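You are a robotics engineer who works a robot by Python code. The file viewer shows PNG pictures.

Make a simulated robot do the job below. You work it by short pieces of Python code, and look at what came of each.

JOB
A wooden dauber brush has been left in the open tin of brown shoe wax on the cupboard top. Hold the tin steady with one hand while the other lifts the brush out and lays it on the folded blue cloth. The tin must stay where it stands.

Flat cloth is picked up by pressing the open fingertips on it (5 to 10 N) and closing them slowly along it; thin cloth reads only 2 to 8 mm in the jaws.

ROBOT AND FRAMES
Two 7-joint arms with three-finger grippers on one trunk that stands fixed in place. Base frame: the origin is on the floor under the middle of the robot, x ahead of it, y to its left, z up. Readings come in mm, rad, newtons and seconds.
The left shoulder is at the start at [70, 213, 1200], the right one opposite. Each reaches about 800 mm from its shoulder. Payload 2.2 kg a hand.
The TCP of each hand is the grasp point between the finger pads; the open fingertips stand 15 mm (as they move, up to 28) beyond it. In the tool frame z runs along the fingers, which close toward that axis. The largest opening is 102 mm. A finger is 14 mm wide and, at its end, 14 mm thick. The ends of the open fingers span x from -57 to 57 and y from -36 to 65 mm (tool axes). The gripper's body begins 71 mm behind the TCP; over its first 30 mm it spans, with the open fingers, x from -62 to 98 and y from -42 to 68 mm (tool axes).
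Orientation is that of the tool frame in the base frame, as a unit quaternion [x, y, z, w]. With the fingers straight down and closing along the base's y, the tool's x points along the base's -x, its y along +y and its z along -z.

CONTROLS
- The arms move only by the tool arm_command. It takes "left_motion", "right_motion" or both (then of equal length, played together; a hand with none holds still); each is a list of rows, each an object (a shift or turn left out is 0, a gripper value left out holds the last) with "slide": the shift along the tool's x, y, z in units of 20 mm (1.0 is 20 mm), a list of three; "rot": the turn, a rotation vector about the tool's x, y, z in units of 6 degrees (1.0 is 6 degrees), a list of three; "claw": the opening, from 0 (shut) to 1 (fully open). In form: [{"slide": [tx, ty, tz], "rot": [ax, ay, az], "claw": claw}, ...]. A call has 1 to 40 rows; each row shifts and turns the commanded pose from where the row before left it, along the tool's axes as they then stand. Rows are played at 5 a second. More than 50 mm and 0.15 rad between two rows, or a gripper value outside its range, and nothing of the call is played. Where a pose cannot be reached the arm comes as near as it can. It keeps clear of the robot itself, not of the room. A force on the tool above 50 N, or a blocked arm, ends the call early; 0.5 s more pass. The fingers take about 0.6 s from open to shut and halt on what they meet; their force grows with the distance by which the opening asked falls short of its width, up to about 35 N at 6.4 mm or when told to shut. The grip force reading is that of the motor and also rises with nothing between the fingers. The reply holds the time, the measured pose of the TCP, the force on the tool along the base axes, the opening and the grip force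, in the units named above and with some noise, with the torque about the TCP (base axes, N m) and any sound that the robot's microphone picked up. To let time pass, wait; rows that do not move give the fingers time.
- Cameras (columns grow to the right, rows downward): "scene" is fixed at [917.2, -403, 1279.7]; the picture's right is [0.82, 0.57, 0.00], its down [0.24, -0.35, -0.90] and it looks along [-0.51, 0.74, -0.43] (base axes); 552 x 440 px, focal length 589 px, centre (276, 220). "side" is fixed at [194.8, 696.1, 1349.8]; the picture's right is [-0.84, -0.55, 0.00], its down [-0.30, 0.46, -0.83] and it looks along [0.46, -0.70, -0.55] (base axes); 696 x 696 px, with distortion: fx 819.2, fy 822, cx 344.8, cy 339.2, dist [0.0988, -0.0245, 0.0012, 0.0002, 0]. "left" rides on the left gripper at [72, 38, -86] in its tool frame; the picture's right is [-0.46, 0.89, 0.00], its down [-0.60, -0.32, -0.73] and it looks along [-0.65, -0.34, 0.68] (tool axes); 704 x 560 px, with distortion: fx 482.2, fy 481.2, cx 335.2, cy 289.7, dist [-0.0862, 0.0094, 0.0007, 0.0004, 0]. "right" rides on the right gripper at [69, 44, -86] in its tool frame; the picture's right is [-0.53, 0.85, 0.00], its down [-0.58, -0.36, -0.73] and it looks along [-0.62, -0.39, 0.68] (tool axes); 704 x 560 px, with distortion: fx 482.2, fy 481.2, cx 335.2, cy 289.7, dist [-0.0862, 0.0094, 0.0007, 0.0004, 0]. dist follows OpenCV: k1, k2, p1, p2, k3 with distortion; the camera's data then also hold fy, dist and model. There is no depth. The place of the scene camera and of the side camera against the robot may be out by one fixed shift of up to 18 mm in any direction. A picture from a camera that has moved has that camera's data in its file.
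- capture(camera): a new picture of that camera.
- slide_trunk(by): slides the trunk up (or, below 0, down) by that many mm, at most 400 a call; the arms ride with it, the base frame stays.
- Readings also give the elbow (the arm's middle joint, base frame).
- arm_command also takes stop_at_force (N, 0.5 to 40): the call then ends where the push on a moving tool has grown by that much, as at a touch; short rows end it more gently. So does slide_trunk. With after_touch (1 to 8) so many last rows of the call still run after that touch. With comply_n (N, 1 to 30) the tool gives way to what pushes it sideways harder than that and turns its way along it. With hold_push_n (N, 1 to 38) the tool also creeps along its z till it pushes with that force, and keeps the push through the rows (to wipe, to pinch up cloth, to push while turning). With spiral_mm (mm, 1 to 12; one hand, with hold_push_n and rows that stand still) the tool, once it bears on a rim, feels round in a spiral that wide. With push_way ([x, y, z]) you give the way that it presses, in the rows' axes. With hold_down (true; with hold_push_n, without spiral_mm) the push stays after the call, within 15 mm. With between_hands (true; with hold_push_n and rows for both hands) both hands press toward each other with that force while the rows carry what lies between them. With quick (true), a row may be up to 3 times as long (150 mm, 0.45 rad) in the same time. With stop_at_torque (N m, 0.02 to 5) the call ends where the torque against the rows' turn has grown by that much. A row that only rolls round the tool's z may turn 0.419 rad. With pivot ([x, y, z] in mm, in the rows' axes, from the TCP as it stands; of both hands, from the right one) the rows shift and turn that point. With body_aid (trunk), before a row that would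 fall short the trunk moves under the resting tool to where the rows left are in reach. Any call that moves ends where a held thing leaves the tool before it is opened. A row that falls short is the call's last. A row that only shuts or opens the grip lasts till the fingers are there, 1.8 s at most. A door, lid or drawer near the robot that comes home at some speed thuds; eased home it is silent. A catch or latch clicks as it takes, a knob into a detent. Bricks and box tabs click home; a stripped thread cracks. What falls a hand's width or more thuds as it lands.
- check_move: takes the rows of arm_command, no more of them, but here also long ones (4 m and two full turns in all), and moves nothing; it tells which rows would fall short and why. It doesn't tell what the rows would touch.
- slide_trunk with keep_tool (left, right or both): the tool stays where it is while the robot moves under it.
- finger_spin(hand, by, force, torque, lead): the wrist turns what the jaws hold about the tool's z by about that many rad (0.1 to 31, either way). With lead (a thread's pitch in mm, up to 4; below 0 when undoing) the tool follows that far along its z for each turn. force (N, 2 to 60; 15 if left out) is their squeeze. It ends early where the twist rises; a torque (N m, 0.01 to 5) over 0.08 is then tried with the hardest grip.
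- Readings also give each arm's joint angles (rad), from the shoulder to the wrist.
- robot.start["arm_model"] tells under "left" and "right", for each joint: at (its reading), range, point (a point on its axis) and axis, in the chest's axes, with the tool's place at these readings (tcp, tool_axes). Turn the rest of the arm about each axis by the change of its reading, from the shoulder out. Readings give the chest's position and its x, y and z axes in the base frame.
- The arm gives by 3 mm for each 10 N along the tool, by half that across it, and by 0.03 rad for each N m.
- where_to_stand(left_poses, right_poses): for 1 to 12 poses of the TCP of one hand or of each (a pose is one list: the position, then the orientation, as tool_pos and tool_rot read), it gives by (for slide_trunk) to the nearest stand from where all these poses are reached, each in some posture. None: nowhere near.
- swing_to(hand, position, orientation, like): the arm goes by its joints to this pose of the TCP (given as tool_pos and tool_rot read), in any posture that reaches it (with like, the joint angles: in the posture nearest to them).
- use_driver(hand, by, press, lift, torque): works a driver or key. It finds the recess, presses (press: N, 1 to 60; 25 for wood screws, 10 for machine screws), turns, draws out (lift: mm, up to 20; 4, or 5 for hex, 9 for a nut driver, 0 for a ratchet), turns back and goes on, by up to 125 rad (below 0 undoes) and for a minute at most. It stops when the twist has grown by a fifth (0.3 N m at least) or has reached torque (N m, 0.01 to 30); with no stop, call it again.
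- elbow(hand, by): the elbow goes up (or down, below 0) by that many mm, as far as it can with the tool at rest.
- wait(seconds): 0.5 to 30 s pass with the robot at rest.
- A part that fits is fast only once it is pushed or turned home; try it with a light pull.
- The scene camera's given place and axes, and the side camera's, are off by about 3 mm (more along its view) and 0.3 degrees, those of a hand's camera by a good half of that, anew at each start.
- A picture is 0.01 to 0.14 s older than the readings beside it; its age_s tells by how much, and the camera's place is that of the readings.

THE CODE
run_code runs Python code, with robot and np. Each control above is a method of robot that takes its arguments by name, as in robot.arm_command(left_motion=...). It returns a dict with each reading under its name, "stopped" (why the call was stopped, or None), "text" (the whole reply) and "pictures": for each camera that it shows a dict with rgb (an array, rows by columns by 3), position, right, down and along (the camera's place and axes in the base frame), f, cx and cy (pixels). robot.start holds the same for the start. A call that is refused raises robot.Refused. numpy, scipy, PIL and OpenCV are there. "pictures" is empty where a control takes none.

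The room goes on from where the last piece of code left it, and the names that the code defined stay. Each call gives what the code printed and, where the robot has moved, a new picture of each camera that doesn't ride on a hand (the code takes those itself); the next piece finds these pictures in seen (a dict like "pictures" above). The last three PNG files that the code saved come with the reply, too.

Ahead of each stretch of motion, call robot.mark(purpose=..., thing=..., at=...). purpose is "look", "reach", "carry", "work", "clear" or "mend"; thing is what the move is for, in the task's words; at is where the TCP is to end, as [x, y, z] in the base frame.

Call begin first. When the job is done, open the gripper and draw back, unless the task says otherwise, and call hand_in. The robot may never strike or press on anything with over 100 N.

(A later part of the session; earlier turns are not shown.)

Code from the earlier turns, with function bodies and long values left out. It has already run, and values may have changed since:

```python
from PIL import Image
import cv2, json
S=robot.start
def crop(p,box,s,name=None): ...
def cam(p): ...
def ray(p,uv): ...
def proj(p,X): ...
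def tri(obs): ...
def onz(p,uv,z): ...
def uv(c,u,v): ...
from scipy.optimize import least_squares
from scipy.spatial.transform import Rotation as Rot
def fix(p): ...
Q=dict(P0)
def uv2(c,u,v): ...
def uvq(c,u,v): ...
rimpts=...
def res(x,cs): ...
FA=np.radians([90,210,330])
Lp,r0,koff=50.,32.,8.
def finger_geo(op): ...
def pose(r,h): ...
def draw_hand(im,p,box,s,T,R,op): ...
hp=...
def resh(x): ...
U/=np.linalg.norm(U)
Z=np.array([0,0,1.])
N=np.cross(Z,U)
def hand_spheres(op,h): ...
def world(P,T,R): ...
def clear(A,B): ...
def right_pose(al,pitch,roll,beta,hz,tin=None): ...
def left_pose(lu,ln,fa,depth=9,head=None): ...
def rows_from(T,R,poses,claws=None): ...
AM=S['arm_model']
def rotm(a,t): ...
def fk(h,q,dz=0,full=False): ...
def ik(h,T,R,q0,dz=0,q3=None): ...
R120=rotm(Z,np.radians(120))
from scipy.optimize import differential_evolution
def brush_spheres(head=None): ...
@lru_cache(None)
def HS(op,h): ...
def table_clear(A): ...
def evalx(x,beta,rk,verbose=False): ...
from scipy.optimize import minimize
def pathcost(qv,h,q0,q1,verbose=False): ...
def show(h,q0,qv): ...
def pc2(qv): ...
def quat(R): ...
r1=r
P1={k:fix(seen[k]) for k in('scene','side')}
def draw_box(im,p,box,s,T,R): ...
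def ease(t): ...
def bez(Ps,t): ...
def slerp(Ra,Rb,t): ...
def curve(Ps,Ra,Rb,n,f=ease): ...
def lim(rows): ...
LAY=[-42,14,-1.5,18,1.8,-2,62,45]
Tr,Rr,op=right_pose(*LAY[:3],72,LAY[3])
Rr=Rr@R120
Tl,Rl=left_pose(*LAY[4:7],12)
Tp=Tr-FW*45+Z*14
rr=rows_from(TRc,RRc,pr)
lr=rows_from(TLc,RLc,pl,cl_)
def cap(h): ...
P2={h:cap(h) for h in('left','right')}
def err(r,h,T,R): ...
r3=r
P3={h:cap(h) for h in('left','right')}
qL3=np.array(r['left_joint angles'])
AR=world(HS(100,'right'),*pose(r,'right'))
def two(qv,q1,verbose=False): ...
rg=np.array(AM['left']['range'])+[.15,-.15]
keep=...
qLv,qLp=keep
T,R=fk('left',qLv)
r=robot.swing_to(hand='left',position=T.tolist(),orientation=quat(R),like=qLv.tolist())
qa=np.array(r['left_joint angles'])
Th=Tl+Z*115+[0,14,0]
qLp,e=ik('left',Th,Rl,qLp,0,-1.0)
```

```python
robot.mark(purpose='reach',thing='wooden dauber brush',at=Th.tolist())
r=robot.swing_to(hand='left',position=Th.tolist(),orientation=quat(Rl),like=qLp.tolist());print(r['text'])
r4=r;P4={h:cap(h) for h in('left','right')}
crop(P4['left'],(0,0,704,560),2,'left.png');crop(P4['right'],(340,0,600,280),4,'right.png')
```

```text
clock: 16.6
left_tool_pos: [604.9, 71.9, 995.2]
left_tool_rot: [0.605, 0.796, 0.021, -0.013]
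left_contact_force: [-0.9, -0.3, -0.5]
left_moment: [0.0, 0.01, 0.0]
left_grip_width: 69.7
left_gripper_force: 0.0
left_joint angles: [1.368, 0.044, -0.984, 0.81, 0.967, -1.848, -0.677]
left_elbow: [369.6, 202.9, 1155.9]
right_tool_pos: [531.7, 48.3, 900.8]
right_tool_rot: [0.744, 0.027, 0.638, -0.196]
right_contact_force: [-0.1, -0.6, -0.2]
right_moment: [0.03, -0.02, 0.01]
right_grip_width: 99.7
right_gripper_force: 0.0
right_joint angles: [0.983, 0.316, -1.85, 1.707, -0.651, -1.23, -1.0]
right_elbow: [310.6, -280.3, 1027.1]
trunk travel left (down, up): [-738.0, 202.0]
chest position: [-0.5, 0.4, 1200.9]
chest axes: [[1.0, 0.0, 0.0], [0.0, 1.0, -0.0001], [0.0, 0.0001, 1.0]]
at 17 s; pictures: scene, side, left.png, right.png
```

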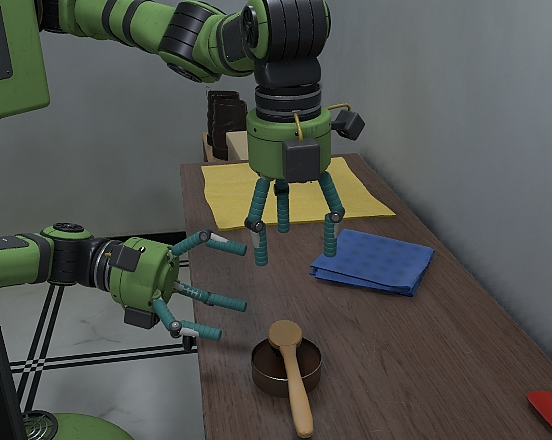

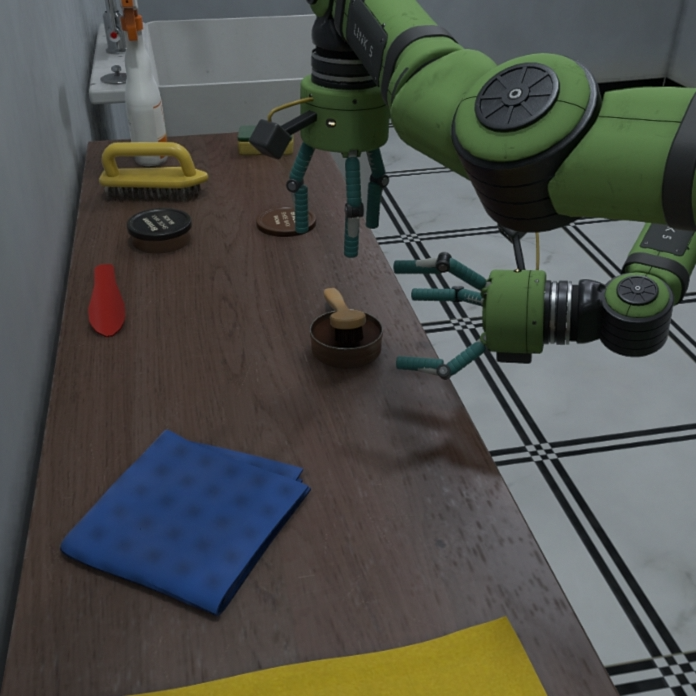

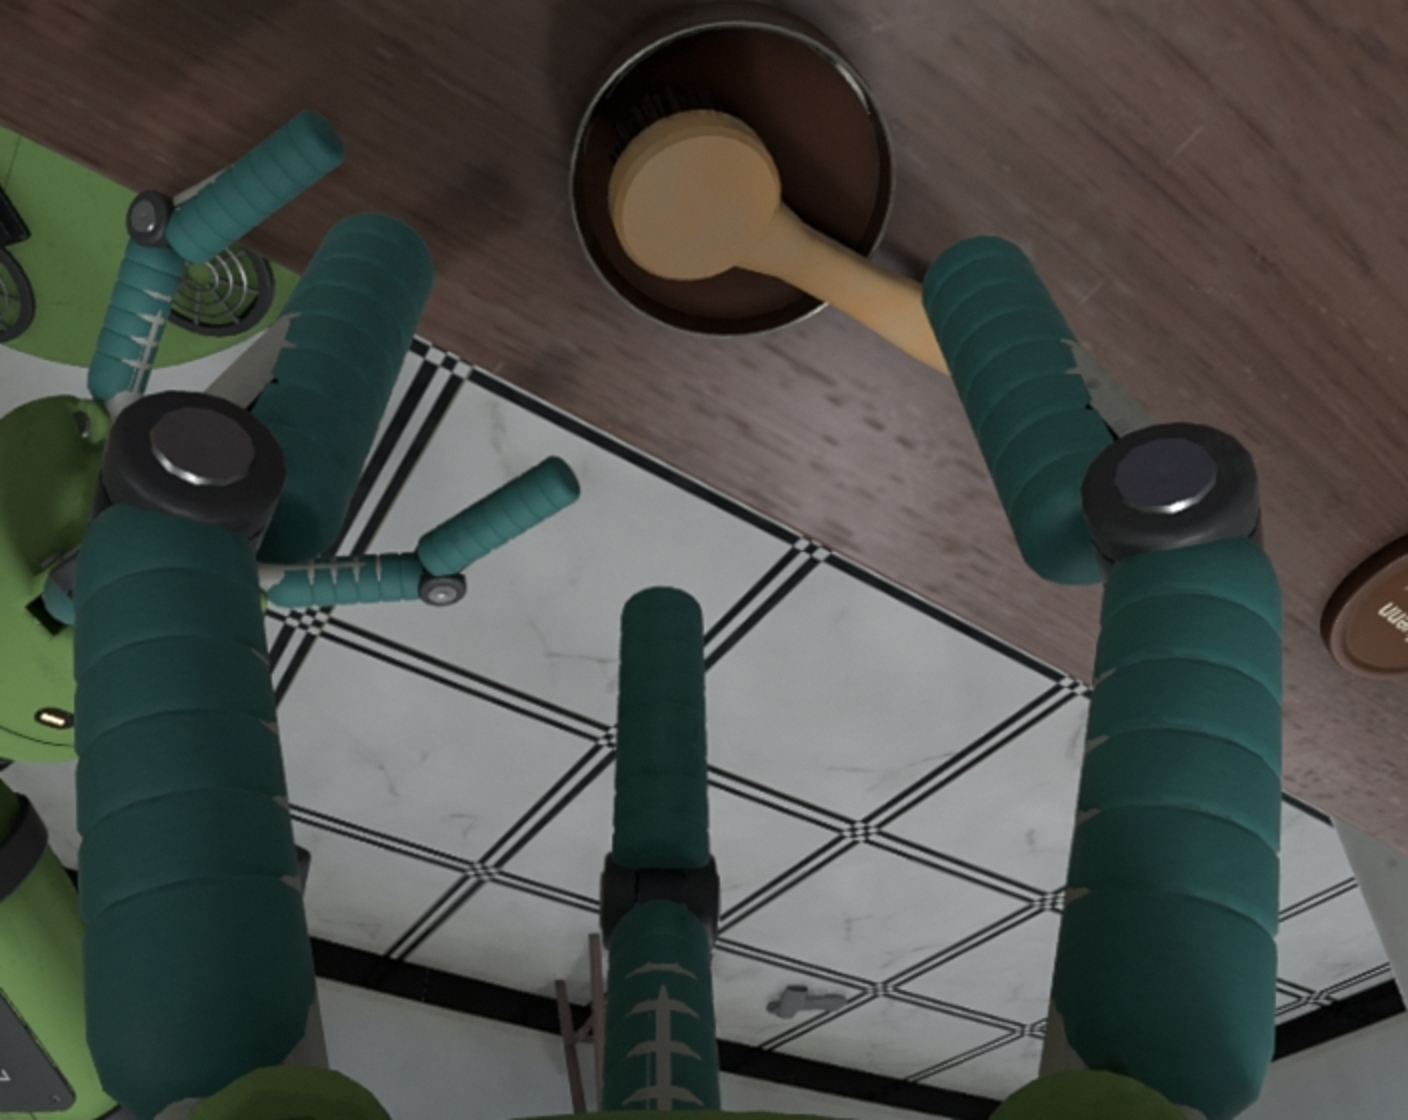

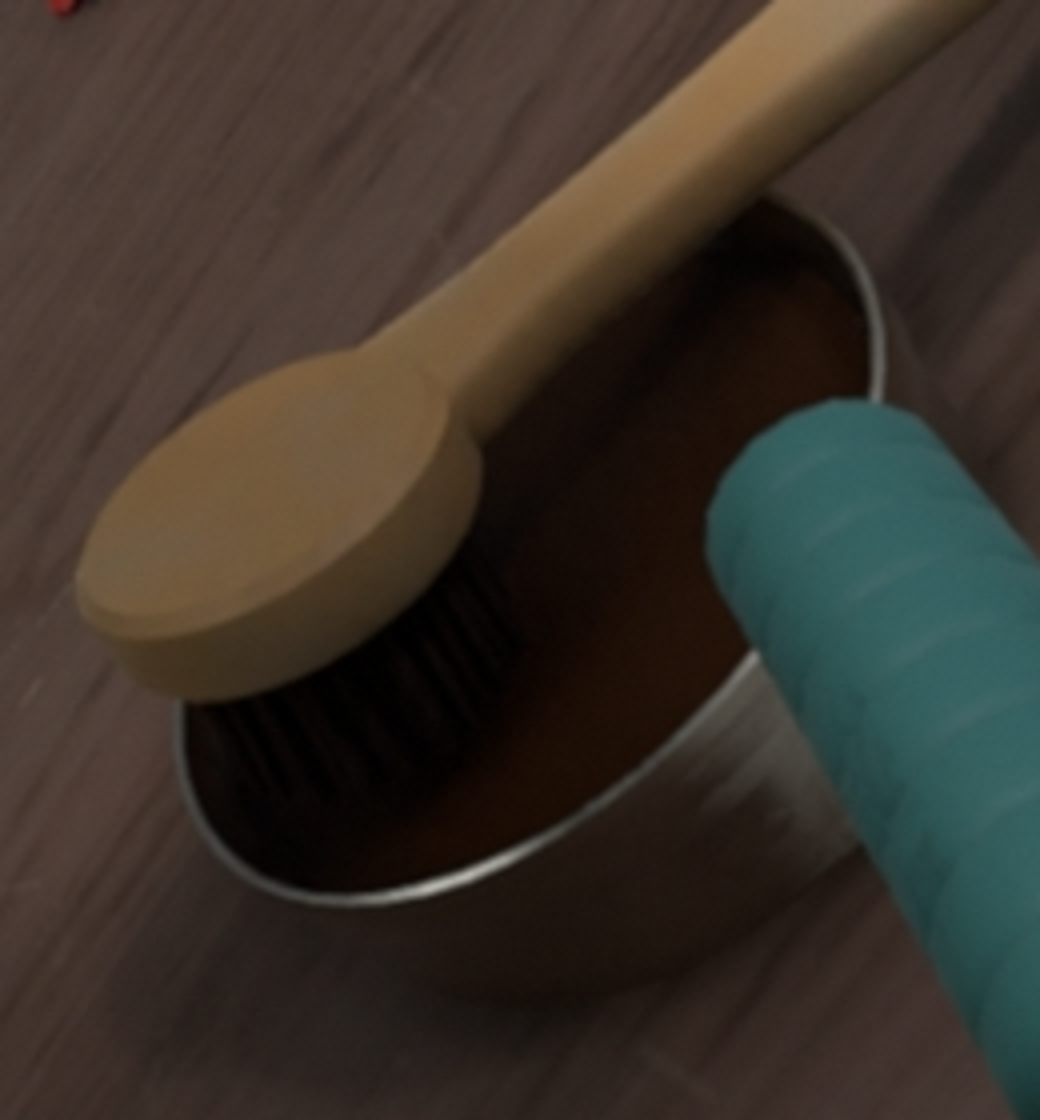

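```python
P4.update({k:fix(seen[k]) for k in('scene','side')})
def px(pts,x0=0,y0=0,s=2): return [(x0+u/s-.5,y0+v/s-.5) for u,v in pts]
CI={'left':0,'right':1,'scene':2,'side':3}
def adj(p,c,x):
    d=x[CI[c]*6:CI[c]*6+6];K,_,R,o=cam(p);R2=Rot.from_rotvec(np.radians(d[3:])).as_matrix()@R
    q=dict(p);q['position']=o+R.T@d[:3];q['right'],q['down'],q['along']=R2;return q
def rays(p,w):
    K,d,R,o=cam(p);n=cv2.undistortPoints(np.array([w],float),K,d).reshape(-1,2);v=np.c_[n,np.ones(len(n))]@R;return o,v/np.linalg.norm(v,axis=1)[:,None]
RIM=[(Q[c],c,[uv(c,*w)[1] for w in rimpts[c]]) for c in rimpts]
RIM+=[(P4['left'],'left',px([(573,185),(590,118),(640,55),(730,23),(800,38),(850,80),(893,170),(880,235),(800,317),(725,335),(650,315),(592,255)])),
(P3['left'],'left',px([(502,70),(520,17),(515,130),(560,175),(625,194),(680,183),(750,130),(773,60),(762,8)])),
(P4['right'],'right',px([(179,730),(195,808),(250,875),(350,902),(470,874),(600,803),(700,715),(878,375),(868,290),(825,225)],340,0,4))]
HD=[(P4['left'],'left',px([(616,205),(630,165),(680,135),(735,139),(772,175),(700,279),(660,275),(628,247)])),
(P3['left'],'left',px([(564,125),(585,82),(640,56),(685,67),(699,97),(620,165),(580,155)])),
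(P4['right'],'right',px([(77,590),(95,622),(150,638),(240,613),(340,552),(420,465),(449,405),(300,357),(200,410),(110,505)],340,0,4))]
HD+=[(Q[c],c,[uv(c,*w)[1] for w in hp[c]]) for c in hp]
# finger silhouettes: picture, cam, reading, hand, finger index, points
SIL=[(P3['right'],'right',r3,'right',2,px([(176,257),(130,322),(280,330),(210,455),(140,570)])),
(P3['right'],'right',r3,'right',0,px([(1040,295),(1110,415),(1185,545),(1150,222),(1210,305)])),
(P3['right'],'right',r3,'right',1,px([(641,715),(637,930),(719,715),(727,930)])),
(P4['left'],'left',r4,'left',2,px([(325,240),(285,308),(430,295),(385,410),(335,530)])),
(P4['left'],'left',r4,'left',0,px([(927,315),(975,440),(1022,550),(1027,258),(1068,335)])),
(P4['left'],'left',r4,'left',1,px([(622,615),(613,840),(703,615),(709,840)]))]
TIP=[(P1['scene'],'scene',r1,'right',0,px([(1027,204)],0,170,5)),(P1['scene'],'scene',r1,'right',0,px([(1177,470)],0,170,5)),(P1['scene'],'scene',r1,'right',0,px([(1047,622)],0,170,5)),
(P1['side'],'side',r1,'right',0,px([(43,531)],390,120,5)),(P1['side'],'side',r1,'right',0,px([(299,638)],390,120,5)),(P1['side'],'side',r1,'right',0,px([(231,977)],390,120,5)),
(P4['left'],'left',r4,'right',0,px([(326,134)])),(P4['left'],'left',r4,'right',0,px([(567,476)])),
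(Q['scene'],'scene',S,'right',0,px([(110,630)],0,0,4)),(Q['scene'],'scene',S,'right',0,px([(406,724)],0,0,4)),(Q['scene'],'scene',S,'right',0,px([(550,571)],0,0,4)),
(Q['side'],'side',S,'left',0,px([(256,675)],150,0,3)),(Q['side'],'side',S,'left',0,px([(332,476)],150,0,3)),(Q['side'],'side',S,'left',0,px([(720,577)],150,0,3))]
def resb(x,split=False):
    o={};tin=x[24:28];hd=x[28:34];rho,dr,dz=x[34:37]
    a=[]
    for p,c,w in RIM:
        oo,v=rays(adj(p,c,x),w);X=oo+v*((tin[2]-oo[2])/v[:,2])[:,None];a+=list(np.linalg.norm(X[:,:2]-tin[:2],axis=1)-tin[3])
    o['rim']=np.array(a)/.7
    n=np.array([hd[3],hd[4],1]);n/=np.linalg.norm(n);a=[]
    for k,(p,c,w) in enumerate(HD):
        oo,v=rays(adj(p,c,x),w);X=oo+v*(((hd[:3]-oo)@n)/(v@n))[:,None];a+=list((np.linalg.norm(X-hd[:3],axis=1)-hd[5])/(.8 if k<3 else 1.6))
    o['head']=np.array(a);a=[]
    for p,c,rd,h,i,w in SIL:
        oo,v=rays(adj(p,c,x),w);T,R=pose(rd,h);rr_=rd[h+'_grip_width']/2+7+dr;C=T+R@np.array([rr_*np.cos(FA[i]),rr_*np.sin(FA[i]),0])
        m=np.cross(v,R[:,2]);m/=np.linalg.norm(m,axis=1)[:,None];a+=list(np.abs(m@(C-oo))-rho)
    o['sil']=np.array(a)/.5;a=[]
    for p,c,rd,h,i,w in TIP:
        oo,v=rays(adj(p,c,x),w);T,R=pose(rd,h);rr_=rd[h+'_grip_width']/2+7+dr
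        C=T+np.c_[rr_*np.cos(FA),rr_*np.sin(FA),[finger_geo(rd[h+'_grip_width'])[1]+dz]*3]@R.T;e=np.cross(C-oo,v[0]);a+=list(e[np.argmin(np.linalg.norm(e,axis=1))])
    o['tip']=np.array(a)/1.
    o['prior']=x[:24]/np.r_[[1.7]*3,[.2]*3,[1.7]*3,[.2]*3,[4]*3,[.3]*3,[4]*3,[.3]*3]
    return o if split else np.concatenate(list(o.values()))
x0=np.r_[np.zeros(24),613,49,846,40.2,606.5,57.3,869,.18,-.19,19,6.8,0,0]
fb=least_squares(resb,x0,loss='soft_l1');XB=fb.x
print(XB[:24].reshape(4,6));print('tin',XB[24:28],'head',XB[28:34],'finger',XB[34:]);print({k:round(float(np.sqrt(np.mean(v**2))),2) for k,v in resb(XB,True).items()})
print(np.sqrt(np.diag(np.linalg.inv(fb.jac.T@fb.jac)))[24:])
```

```text
[[-0.65 -0.45  0.46  0.09 -0.17  0.27]
 [ 0.92 -1.11 -0.28 -0.01 -0.04 -0.02]
 [ 0.7  -2.85 -5.44  0.15 -0.06 -0.24]
 [ 1.12 -2.88  3.27  0.12  0.14 -0.04]]
tin [614.32  49.21 846.41  39.97] head [607.05  57.49 870.46   0.16  -0.16  19.08] finger [ 6.59  0.68 -2.17]
{'rim': 0.79, 'head': 0.61, 'sil': 0.82, 'tip': 0.47, 'prior': 0.61}
[0.37 0.27 0.44 0.15 0.41 0.36 0.36 0.01 0.01 0.22 0.12 0.29 0.53]
at 17 s; pictures: none, as the robot has not moved
```

```python
ZT=821.;TIN=np.array([614.3,49.2,ZT]);HEAD=XB[28:31].copy();sl=np.radians(14)
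HN=Z*np.cos(sl)+U*np.sin(sl);HU=U*np.cos(sl)-Z*np.sin(sl);BS,nh=brush_spheres()
def hand_spheres(op,h):
    r,zt,zb=finger_geo(op);r+=.7;P=[];z=np.array([0,0,1.])
    for a in FA:
        e=np.array([np.cos(a),np.sin(a),0])
        for q in np.linspace(e*r+z*(zt-5.5),e*r+z*(zt-45),12):P.append([*q,7])
        P.append([*(e*(r+8)+z*(zt-50)),9.3])
        for q in np.linspace(e*(r+8)+z*(zt-50),e*r0+z*(zb-5),10):P.append([*q,7.5])
    for zz in np.arange(-87,-215,-14):
        for a in np.linspace(0,2*np.pi,18)[:-1]:P.append([31*np.cos(a),31*np.sin(a),zz,12.5])
    for yy in(-10,10):
        for zz in(-82,-96,-110):P.append([-58,yy,zz,5.5])
    c=np.array([72,38,-86.]) if h=='left' else np.array([69,44,-86.])
    P.append([c[0]*1.12,c[1]*1.12,-96,26])
    return np.array(P)
HS.cache_clear()
def parts(x,beta=73):
    al,pitch,roll,hz,lu,ln,fa,ex=x
    Tr,Rr,op=right_pose(al,pitch,roll,beta,hz);Rr=Rr@R120
    A=world(HS(round(op-1),'right'),Tr,Rr);Ao=world(HS(100,'right'),Tr,Rr)
    Tl,Rl=left_pose(lu,ln,fa,13)
    Lc=world(HS(37,'left'),Tl,Rl);Lo=world(HS(50,'left'),Tl,Rl)
    e=U*np.cos(np.radians(ex))+N*np.sin(np.radians(ex))
    path=[Z*0,Z*8+e*1,Z*13+e*6,Z*15+e*15,Z*16+e*25,Z*18+e*35]
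    cs=[min([clear(A[:69],M+np.r_[d,0]) for d in path]+[clear(A[:69],M2)]) for M,M2 in[(Lc[i:j],Lo[i:j]) for i,j in((0,23),(23,46),(46,69),(69,86))]+[(BS,BS)]]
    top=hz+45*abs(np.sin(np.radians(roll)));reach=np.linalg.norm((Tl-Rl[:,2]*213.5-[70,213,0])[:2])
    return np.array(cs),np.array([table_clear(Ao[:69]),table_clear(Ao[69:]),clear(Lc,BS[nh:]),top,np.degrees(np.arccos(-Rl[:,2]@HN)),reach])
def ev2(x):
    cs,o=parts(x)
    return 2*np.log(np.exp(-cs/2).sum())+5*(max(0,5-o[0])+max(0,7-o[1])+max(0,4-o[2])+max(0,o[3]-19)+max(0,o[4]-16)+.3*max(0,o[5]-563))
print(parts(LAY))
for seed in(1,2):
    s=differential_evolution(ev2,[(-52,-30),(9,18),(-6,3),(13,20),(-6,8),(-10,10),(45,75),(30,65)],maxiter=35,popsize=10,seed=seed,polish=False);print(s.x,parts(s.x))
```

```text
(array([ 7.54,  6.97,  6.07, 10.76, 10.64]), array([  9.3 ,   8.32,   6.17,  19.18,  12.36, 560.34]))
[-47.24  13.34  -0.74  18.     2.88  -2.68  63.06  40.98] (array([ 8.73,  7.61,  7.31, 11.62, 11.64]), array([  9.84,   7.36,   5.83,  18.58,  11.44, 562.77]))
[-50.53  13.04  -0.22  18.51   2.49  -1.94  59.7   36.85] (array([ 9.63,  7.25,  7.51, 11.32, 11.79]), array([ 10.73,   7.49,   6.92,  18.68,  11.67, 562.84]))
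at 17 s; pictures: none, as the robot has not moved
```

```python
LAY=[-47,13.6,-.8,17.6,2.5,-2.5,62,41];print(parts(LAY))
Tr,Rr,op=right_pose(*LAY[:3],73,LAY[3]);Rr=Rr@R120;Tl,Rl=left_pose(*LAY[4:7],13)
FW=Rr[:,2]*[1,1,0];FW/=np.linalg.norm(FW)
TRc,RRc=pose(r,'right');n=14
pr=[(bez([TRc,Tr-FW*42+Z*14,Tr-FW*22+Z*2,Tr],ease((i+1)/n)),slerp(RRc,Rr,ease(min(1,(i+1)/8)))) for i in range(n)]
t=np.linspace(0,2*np.pi,90);TS=np.vstack([np.c_[TIN[0]+39*np.cos(t),TIN[1]+39*np.sin(t),ZT+z+0*t,1.5+0*t] for z in(6,12,18,24.5)])
for a in pr:
    A=world(HS(100,'right'),*a);print(round(table_clear(A)),round(clear(A,TS),1),round(clear(A,BS)),round(clear(A,world(HS(70,'left'),*pose(r,'left')))),end=' | ')
rr=rows_from(TRc,RRc,pr);print(lim(rr),Tr,op)
c=robot.check_move(right_motion=rr);print(c['text'])
if 'every row' in c['text']:
    robot.mark(purpose='reach',thing='tin of brown shoe wax',at=Tr.tolist())
    r=robot.arm_command(right_motion=rr,stop_at_force=5);print(r['text']);print(err(r,'right',Tr,Rr))
    r5=r;P5={h:cap(h) for h in('left','right')}
    for h in P5:crop(P5[h],(0,0,704,560),2,h+'.png')
```

```text
(array([ 8.14,  7.32,  7.55, 11.68, 11.7 ]), array([  9.43,   7.42,   6.16,  18.23,  11.76, 561.81]))
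28 44.3 53 38 | 28 42.0 53 38 | 27 38.8 52 38 | 26 35.2 49 39 | 21 31.5 43 35 | 18 27.8 37 33 | 17 23.9 31 33 | 14 19.3 27 35 | 12 15.6 24 36 | 10 12.2 21 34 | 9 9.4 19 32 | 8 7.6 18 30 | 8 6.6 17 29 | 7 6.2 17 28 | (np.float64(7.351559711462431), np.float64(0.094531523261464)) [591.43  50.91 868.59] 90.45691352244322
every row is in reach
clock: 20.4
left_tool_pos: [604.9, 71.6, 995.6]
left_tool_rot: [0.605, 0.796, 0.021, -0.013]
left_contact_force: [-0.2, 0.4, 0.4]
left_moment: [0.01, 0.02, 0.0]
left_grip_width: 69.7
left_gripper_force: 0.1
left_joint angles: [1.368, 0.044, -0.984, 0.81, 0.967, -1.847, -0.677]
left_elbow: [369.6, 202.9, 1155.9]
right_tool_pos: [590.0, 49.8, 867.4]
right_tool_rot: [0.754, -0.221, 0.603, -0.14]
right_contact_force: [-0.6, 0.6, -0.6]
right_moment: [-0.03, 0.01, -0.02]
right_grip_width: 99.7
right_gripper_force: 0.0
right_joint angles: [0.867, 0.021, -1.62, 1.25, -0.475, -1.344, -0.845]
right_elbow: [299.6, -189.9, 1003.6]
right joints allow a turn about the tool's z of: [3.316, -2.793]
trunk travel left (down, up): [-738.0, 202.0]
chest position: [0.2, 0.5, 1201.0]
chest axes: [[1.0, 0.0, 0.0], [0.0, 1.0, 0.0], [0.0, 0.0, 1.0]]
(array([-1.43, -1.11, -1.19]), array([ 0.2 , -0.08,  0.06]))
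at 20 s; pictures: scene, side, left.png, right.png
```

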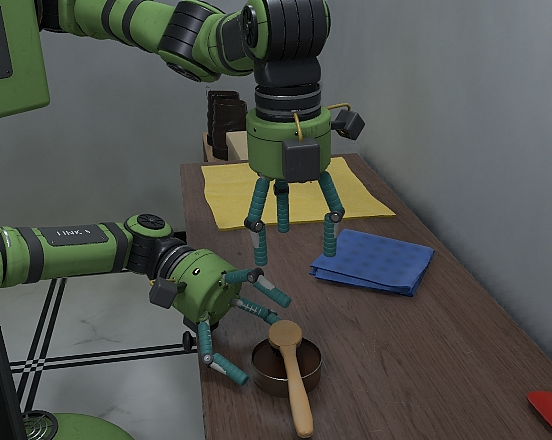

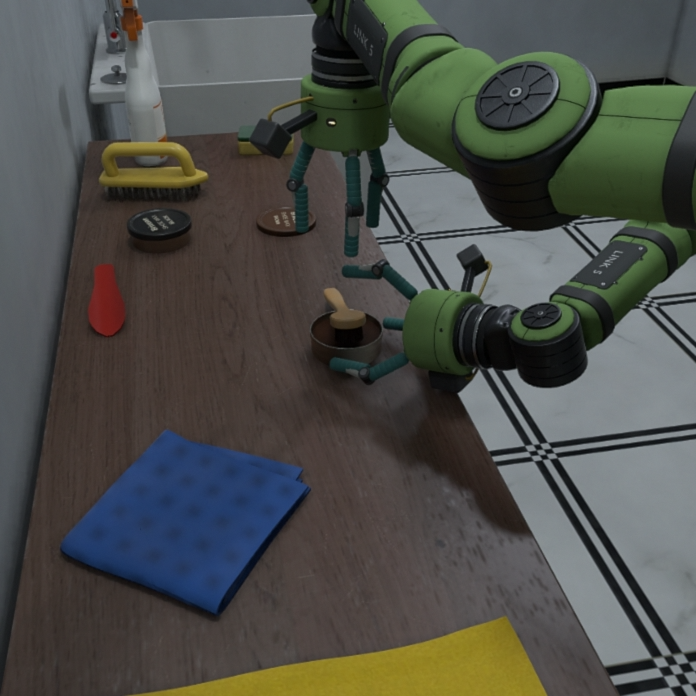

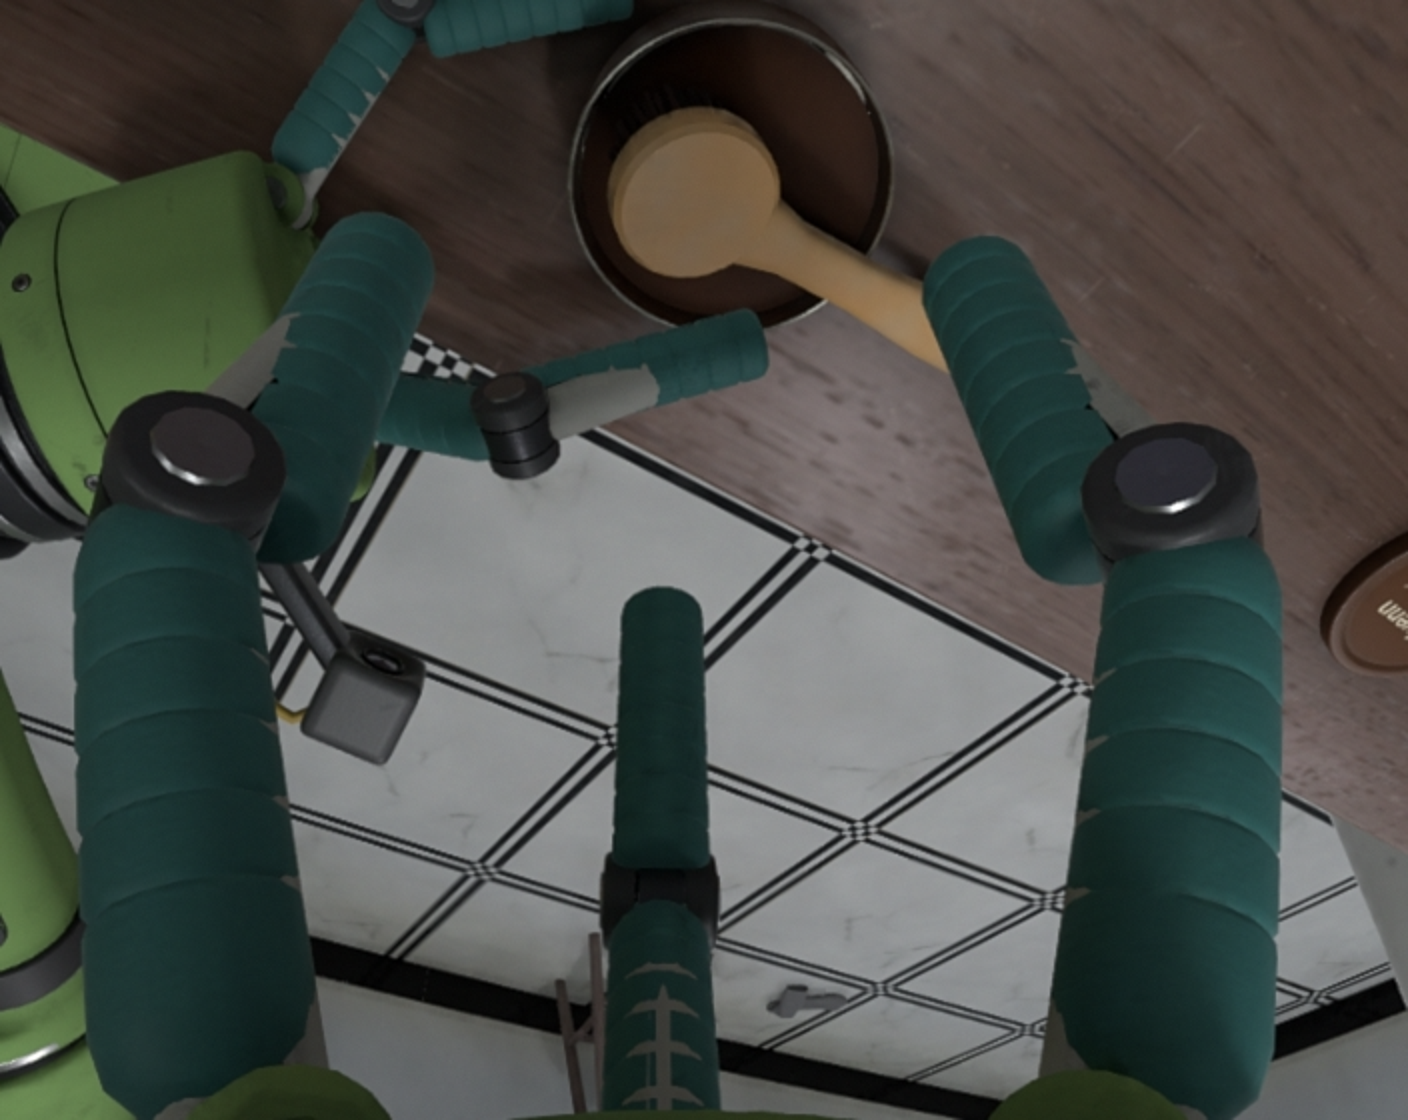

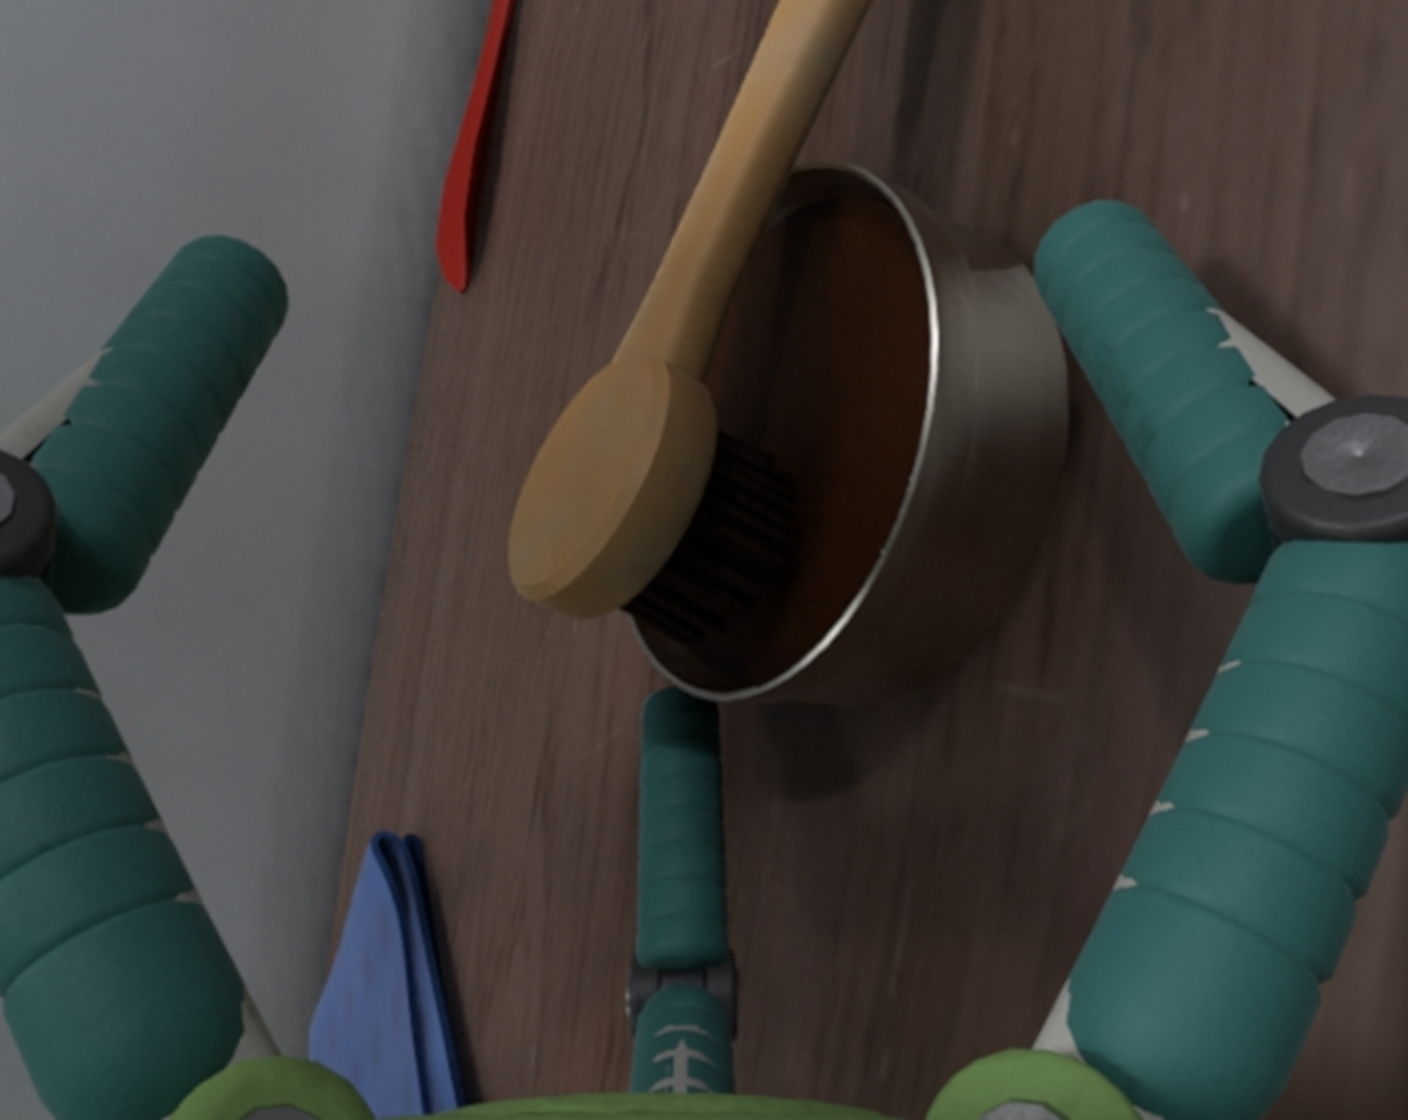

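```python
def fit_rim(p,c,w,fixz=None):
    oo,v=rays(adj(p,c,XB),w)
    def f(x):
        z=x[2] if fixz is None else fixz
        X=oo+v*((z-oo[2])/v[:,2])[:,None];return np.linalg.norm(X[:,:2]-x[:2],axis=1)-40
    s=least_squares(f,[614,49,846.4]);return s.x,round(float(np.std(s.fun)),2)
wr=px([(800,170),(835,167),(875,183),(910,228),(931,295),(932,380),(915,470),(880,563),(833,637),(780,681),(725,697),(680,684),(645,645)])
print(fit_rim(P5['right'],'right',wr))
RIM.append((P5['right'],'right',wr));HD.insert(0,(P5['right'],'right',px([(665,362),(670,395),(650,470),(600,555),(560,592),(530,598),(509,550),(530,470),(580,395)])))
fb=least_squares(resb,XB,loss='soft_l1');print(fb.x[24:],fb.x[:12])
T,R=pose(r,'right')
for o in(100,94,91,89,87):
    A=world(HS(o,'right'),T,R);print(o,round(clear(A[:23],TS),1),round(clear(A[23:46],TS),1),A[0,:3],A[23,:3],A[46,:3])
```

```text
(array([614.9 ,  49.75, 845.99]), 0.16)
[614.37  49.29 846.38  39.95 607.09  57.53 870.39   0.16  -0.18  19.2    6.6    0.76  -2.14] [-0.69 -0.56  0.37  0.1  -0.19  0.28  0.96 -1.09 -0.49 -0.01 -0.03 -0.03]
100 7.8 6.0 [590.62  -0.58 837.42] [596.07  99.2  836.42] [613.61  49.05 921.06]
94 4.2 2.4 [593.47   1.87 838.28] [598.64  96.47 837.33] [615.27  48.93 917.57]
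91 2.6 0.8 [594.77   3.11 838.75] [599.8   95.11 837.82] [615.97  48.87 915.86]
89 1.5 -0.3 [595.59   3.93 839.06] [600.52  94.21 838.16] [616.4   48.84 914.73]
87 0.5 -1.4 [596.38   4.76 839.39] [601.21  93.31 838.5 ] [616.78  48.8  913.61]
at 20 s; pictures: none, as the robot has not moved
```

```python
T,R=pose(r,'right');T2=T+[2.3,1.2,0]
robot.mark(purpose='work',thing='tin of brown shoe wax',at=T2.tolist())
r=robot.arm_command(right_motion=rows_from(T,R,[(T2,R)]*5,[.96,.925,.895,.86,.86]));print(r['text'])
r6=r;P6={h:cap(h) for h in('left','right')}
for h in P6:crop(P6[h],(0,0,704,560),2,h+'.png')
```

```text
clock: 21.6
left_tool_pos: [604.9, 71.5, 995.6]
left_tool_rot: [0.605, 0.796, 0.021, -0.013]
left_contact_force: [0.1, 0.7, -0.1]
left_mean force: [-0.26, -0.11, -0.04]
left_moment: [0.0, 0.01, 0.03]
left_grip_width: 69.7
left_gripper_force: 0.1
left_joint angles: [1.368, 0.044, -0.984, 0.81, 0.967, -1.847, -0.677]
left_elbow: [369.6, 202.9, 1155.9]
right_tool_pos: [594.1, 49.3, 866.9]
right_tool_rot: [0.754, -0.222, 0.603, -0.14]
right_contact_force: [0.0, 0.0, -0.3]
right_mean force: [-0.07, -0.09, -0.21]
right_moment: [-0.01, 0.0, 0.01]
right_grip_width: 88.0
right_gripper_force: 13.7
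right_joint angles: [0.871, 0.016, -1.616, 1.237, -0.471, -1.335, -0.845]
right_elbow: [297.9, -187.1, 1005.3]
right joints allow a turn about the tool's z of: [3.316, -2.793]
trunk travel left (down, up): [-738.0, 202.0]
chest position: [0.3, 0.5, 1201.0]
chest axes: [[1.0, 0.0, 0.0], [0.0, 1.0, 0.0], [0.0, 0.0, 1.0]]
at 22 s; pictures: scene, side, left.png, right.png
```

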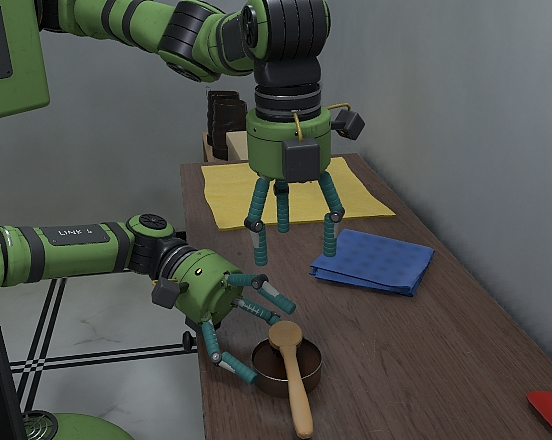

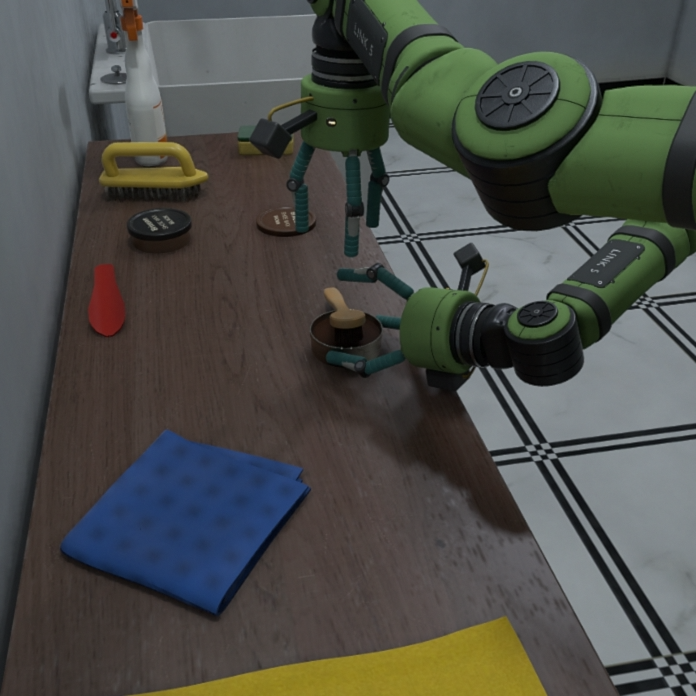

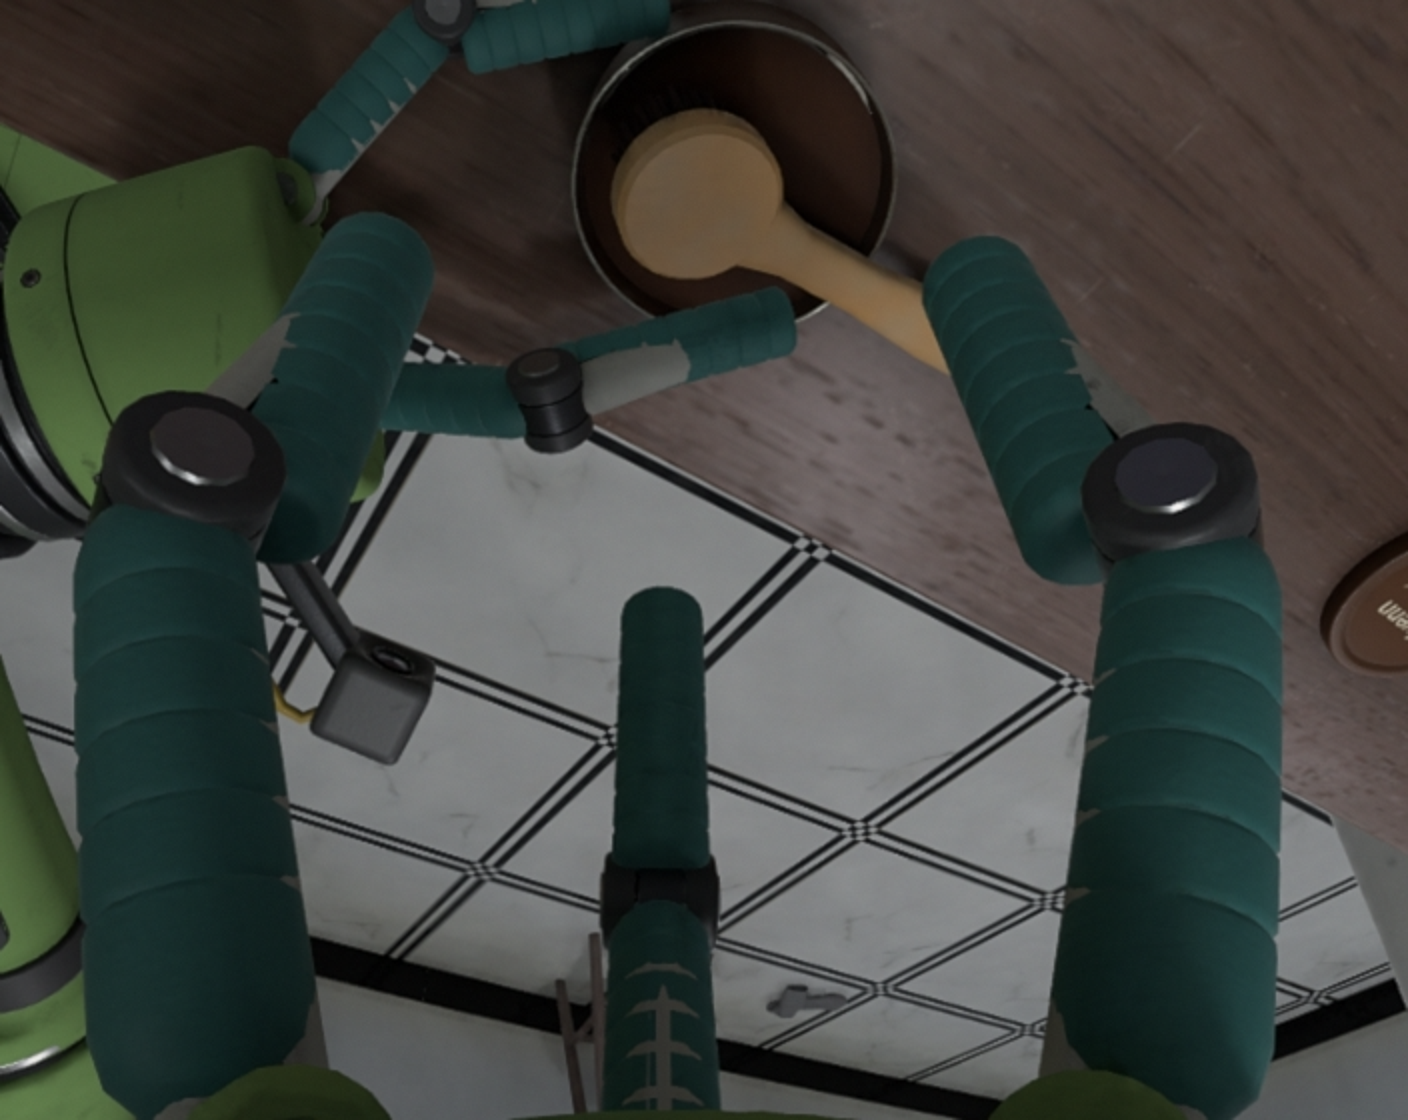

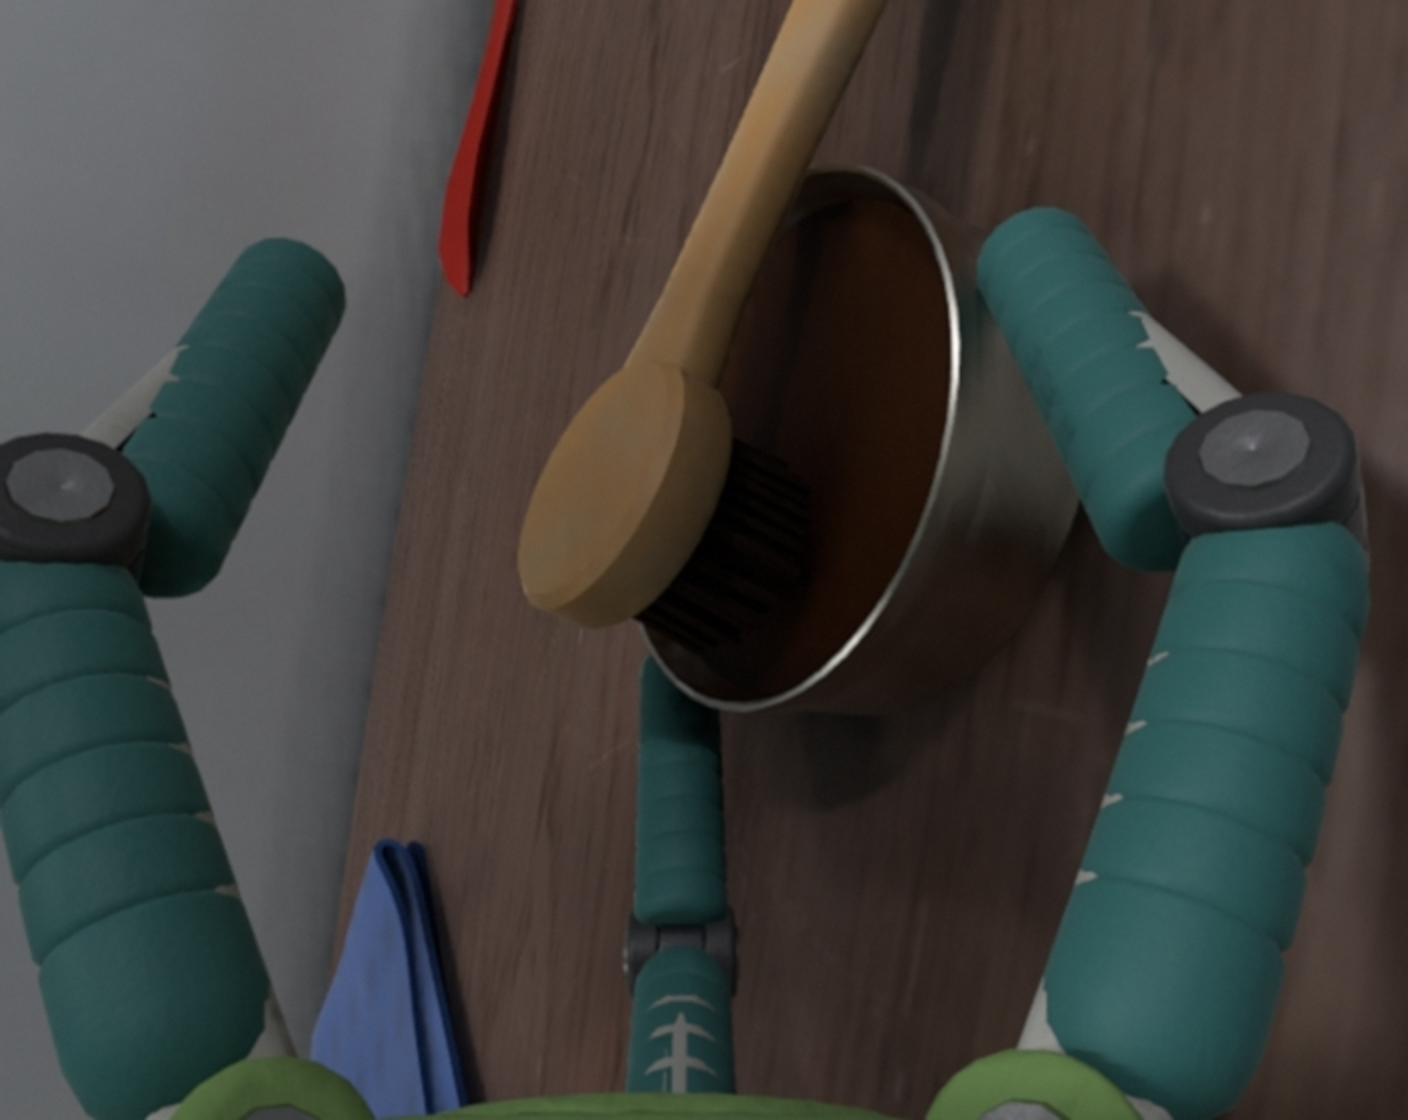

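```python
P6.update({k:fix(seen[k]) for k in('scene','side')});XB=fb.x
AR=world(HS(88,'right'),*pose(r,'right'))
a=onz(adj(P5['left'],'left',XB),(694/2,192/2),868);b=onz(adj(P6['left'],'left',XB),(697.5/2,194/2),868);print('head shift',b-a)
HEAD=XB[28:31]+(b-a);BS,nh=brush_spheres()
def draw_sph(im,p,box,s,A,col):
    w=(proj(p,A[:,:3])+.5-np.array(box[:2]))*s;d=(A[:,:3]-p['position'])@p['along']
    for q,dd,rr_ in zip(w,d,A[:,3]):cv2.circle(im,tuple(q.astype(int)),int(rr_/dd*p['f']*s),col,1)
ims=[]
for c,box,s in(('scene',(200,240,340,400),5),('side',(300,230,440,390),5),('left',(200,0,480,320),2.5)):
    p=adj(P6[c],c,XB);im=np.array(Image.fromarray(p['rgb']).crop(box).resize((700,800),Image.BICUBIC))
    draw_sph(im,p,box,s,AR[[0,11,12,23,34,35,46,57,58]],(255,255,0));draw_sph(im,p,box,s,world(HS(70,'left'),*pose(r,'left'))[[0,23,46]],(255,0,0));ims.append(im)
Image.fromarray(np.hstack(ims)).save('a.png')
def parts2(x):
    lu,ln,fa,ex=x;Tl,Rl=left_pose(lu,ln,fa,13)
    Lc=world(HS(37,'left'),Tl,Rl);Lo=world(HS(52,'left'),Tl,Rl)
    e=U*np.cos(np.radians(ex))+N*np.sin(np.radians(ex))
    path=[Z*0,Z*8+e*2,Z*13+e*7,Z*15+e*15,Z*16+e*25,Z*18+e*35,Z*20+e*45]
    cs=[min([clear(AR[:69],Lc[i:j]+np.r_[d,0]) for d in path]+[clear(AR[:69],Lo[i:j]+[0,0,k,0]) for k in(0,30,60,80)]) for i,j in((0,23),(23,46),(46,69),(69,86))]
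    return np.array(cs),np.array([clear(Lc,BS[nh:]),np.degrees(np.arccos(-Rl[:,2]@HN)),np.linalg.norm((Tl-Rl[:,2]*213.5-[70,213,0])[:2])])
def ev3(x):
    cs,o=parts2(x);return 2*np.log(np.exp(-cs/2).sum())+5*(max(0,4-o[0])+max(0,o[1]-16)+.3*max(0,o[2]-564))
print(parts2(LAY[4:]))
s=differential_evolution(ev3,[(-6,8),(-10,10),(45,75),(30,65)],maxiter=30,popsize=10,seed=1,polish=False);print(s.x,parts2(s.x));LL=s.x
```

```text
head shift [ 0.69 -0.56  0.  ]
(array([ 7.33,  5.75,  6.8 , 13.73]), array([  6.16,  11.76, 562.66]))
[ 2.99 -2.79 64.39 40.49] (array([ 7.65,  6.39,  7.49, 13.92]), array([  5.41,  11.35, 563.82]))
at 22 s; pictures: none, as the robot has not moved
```

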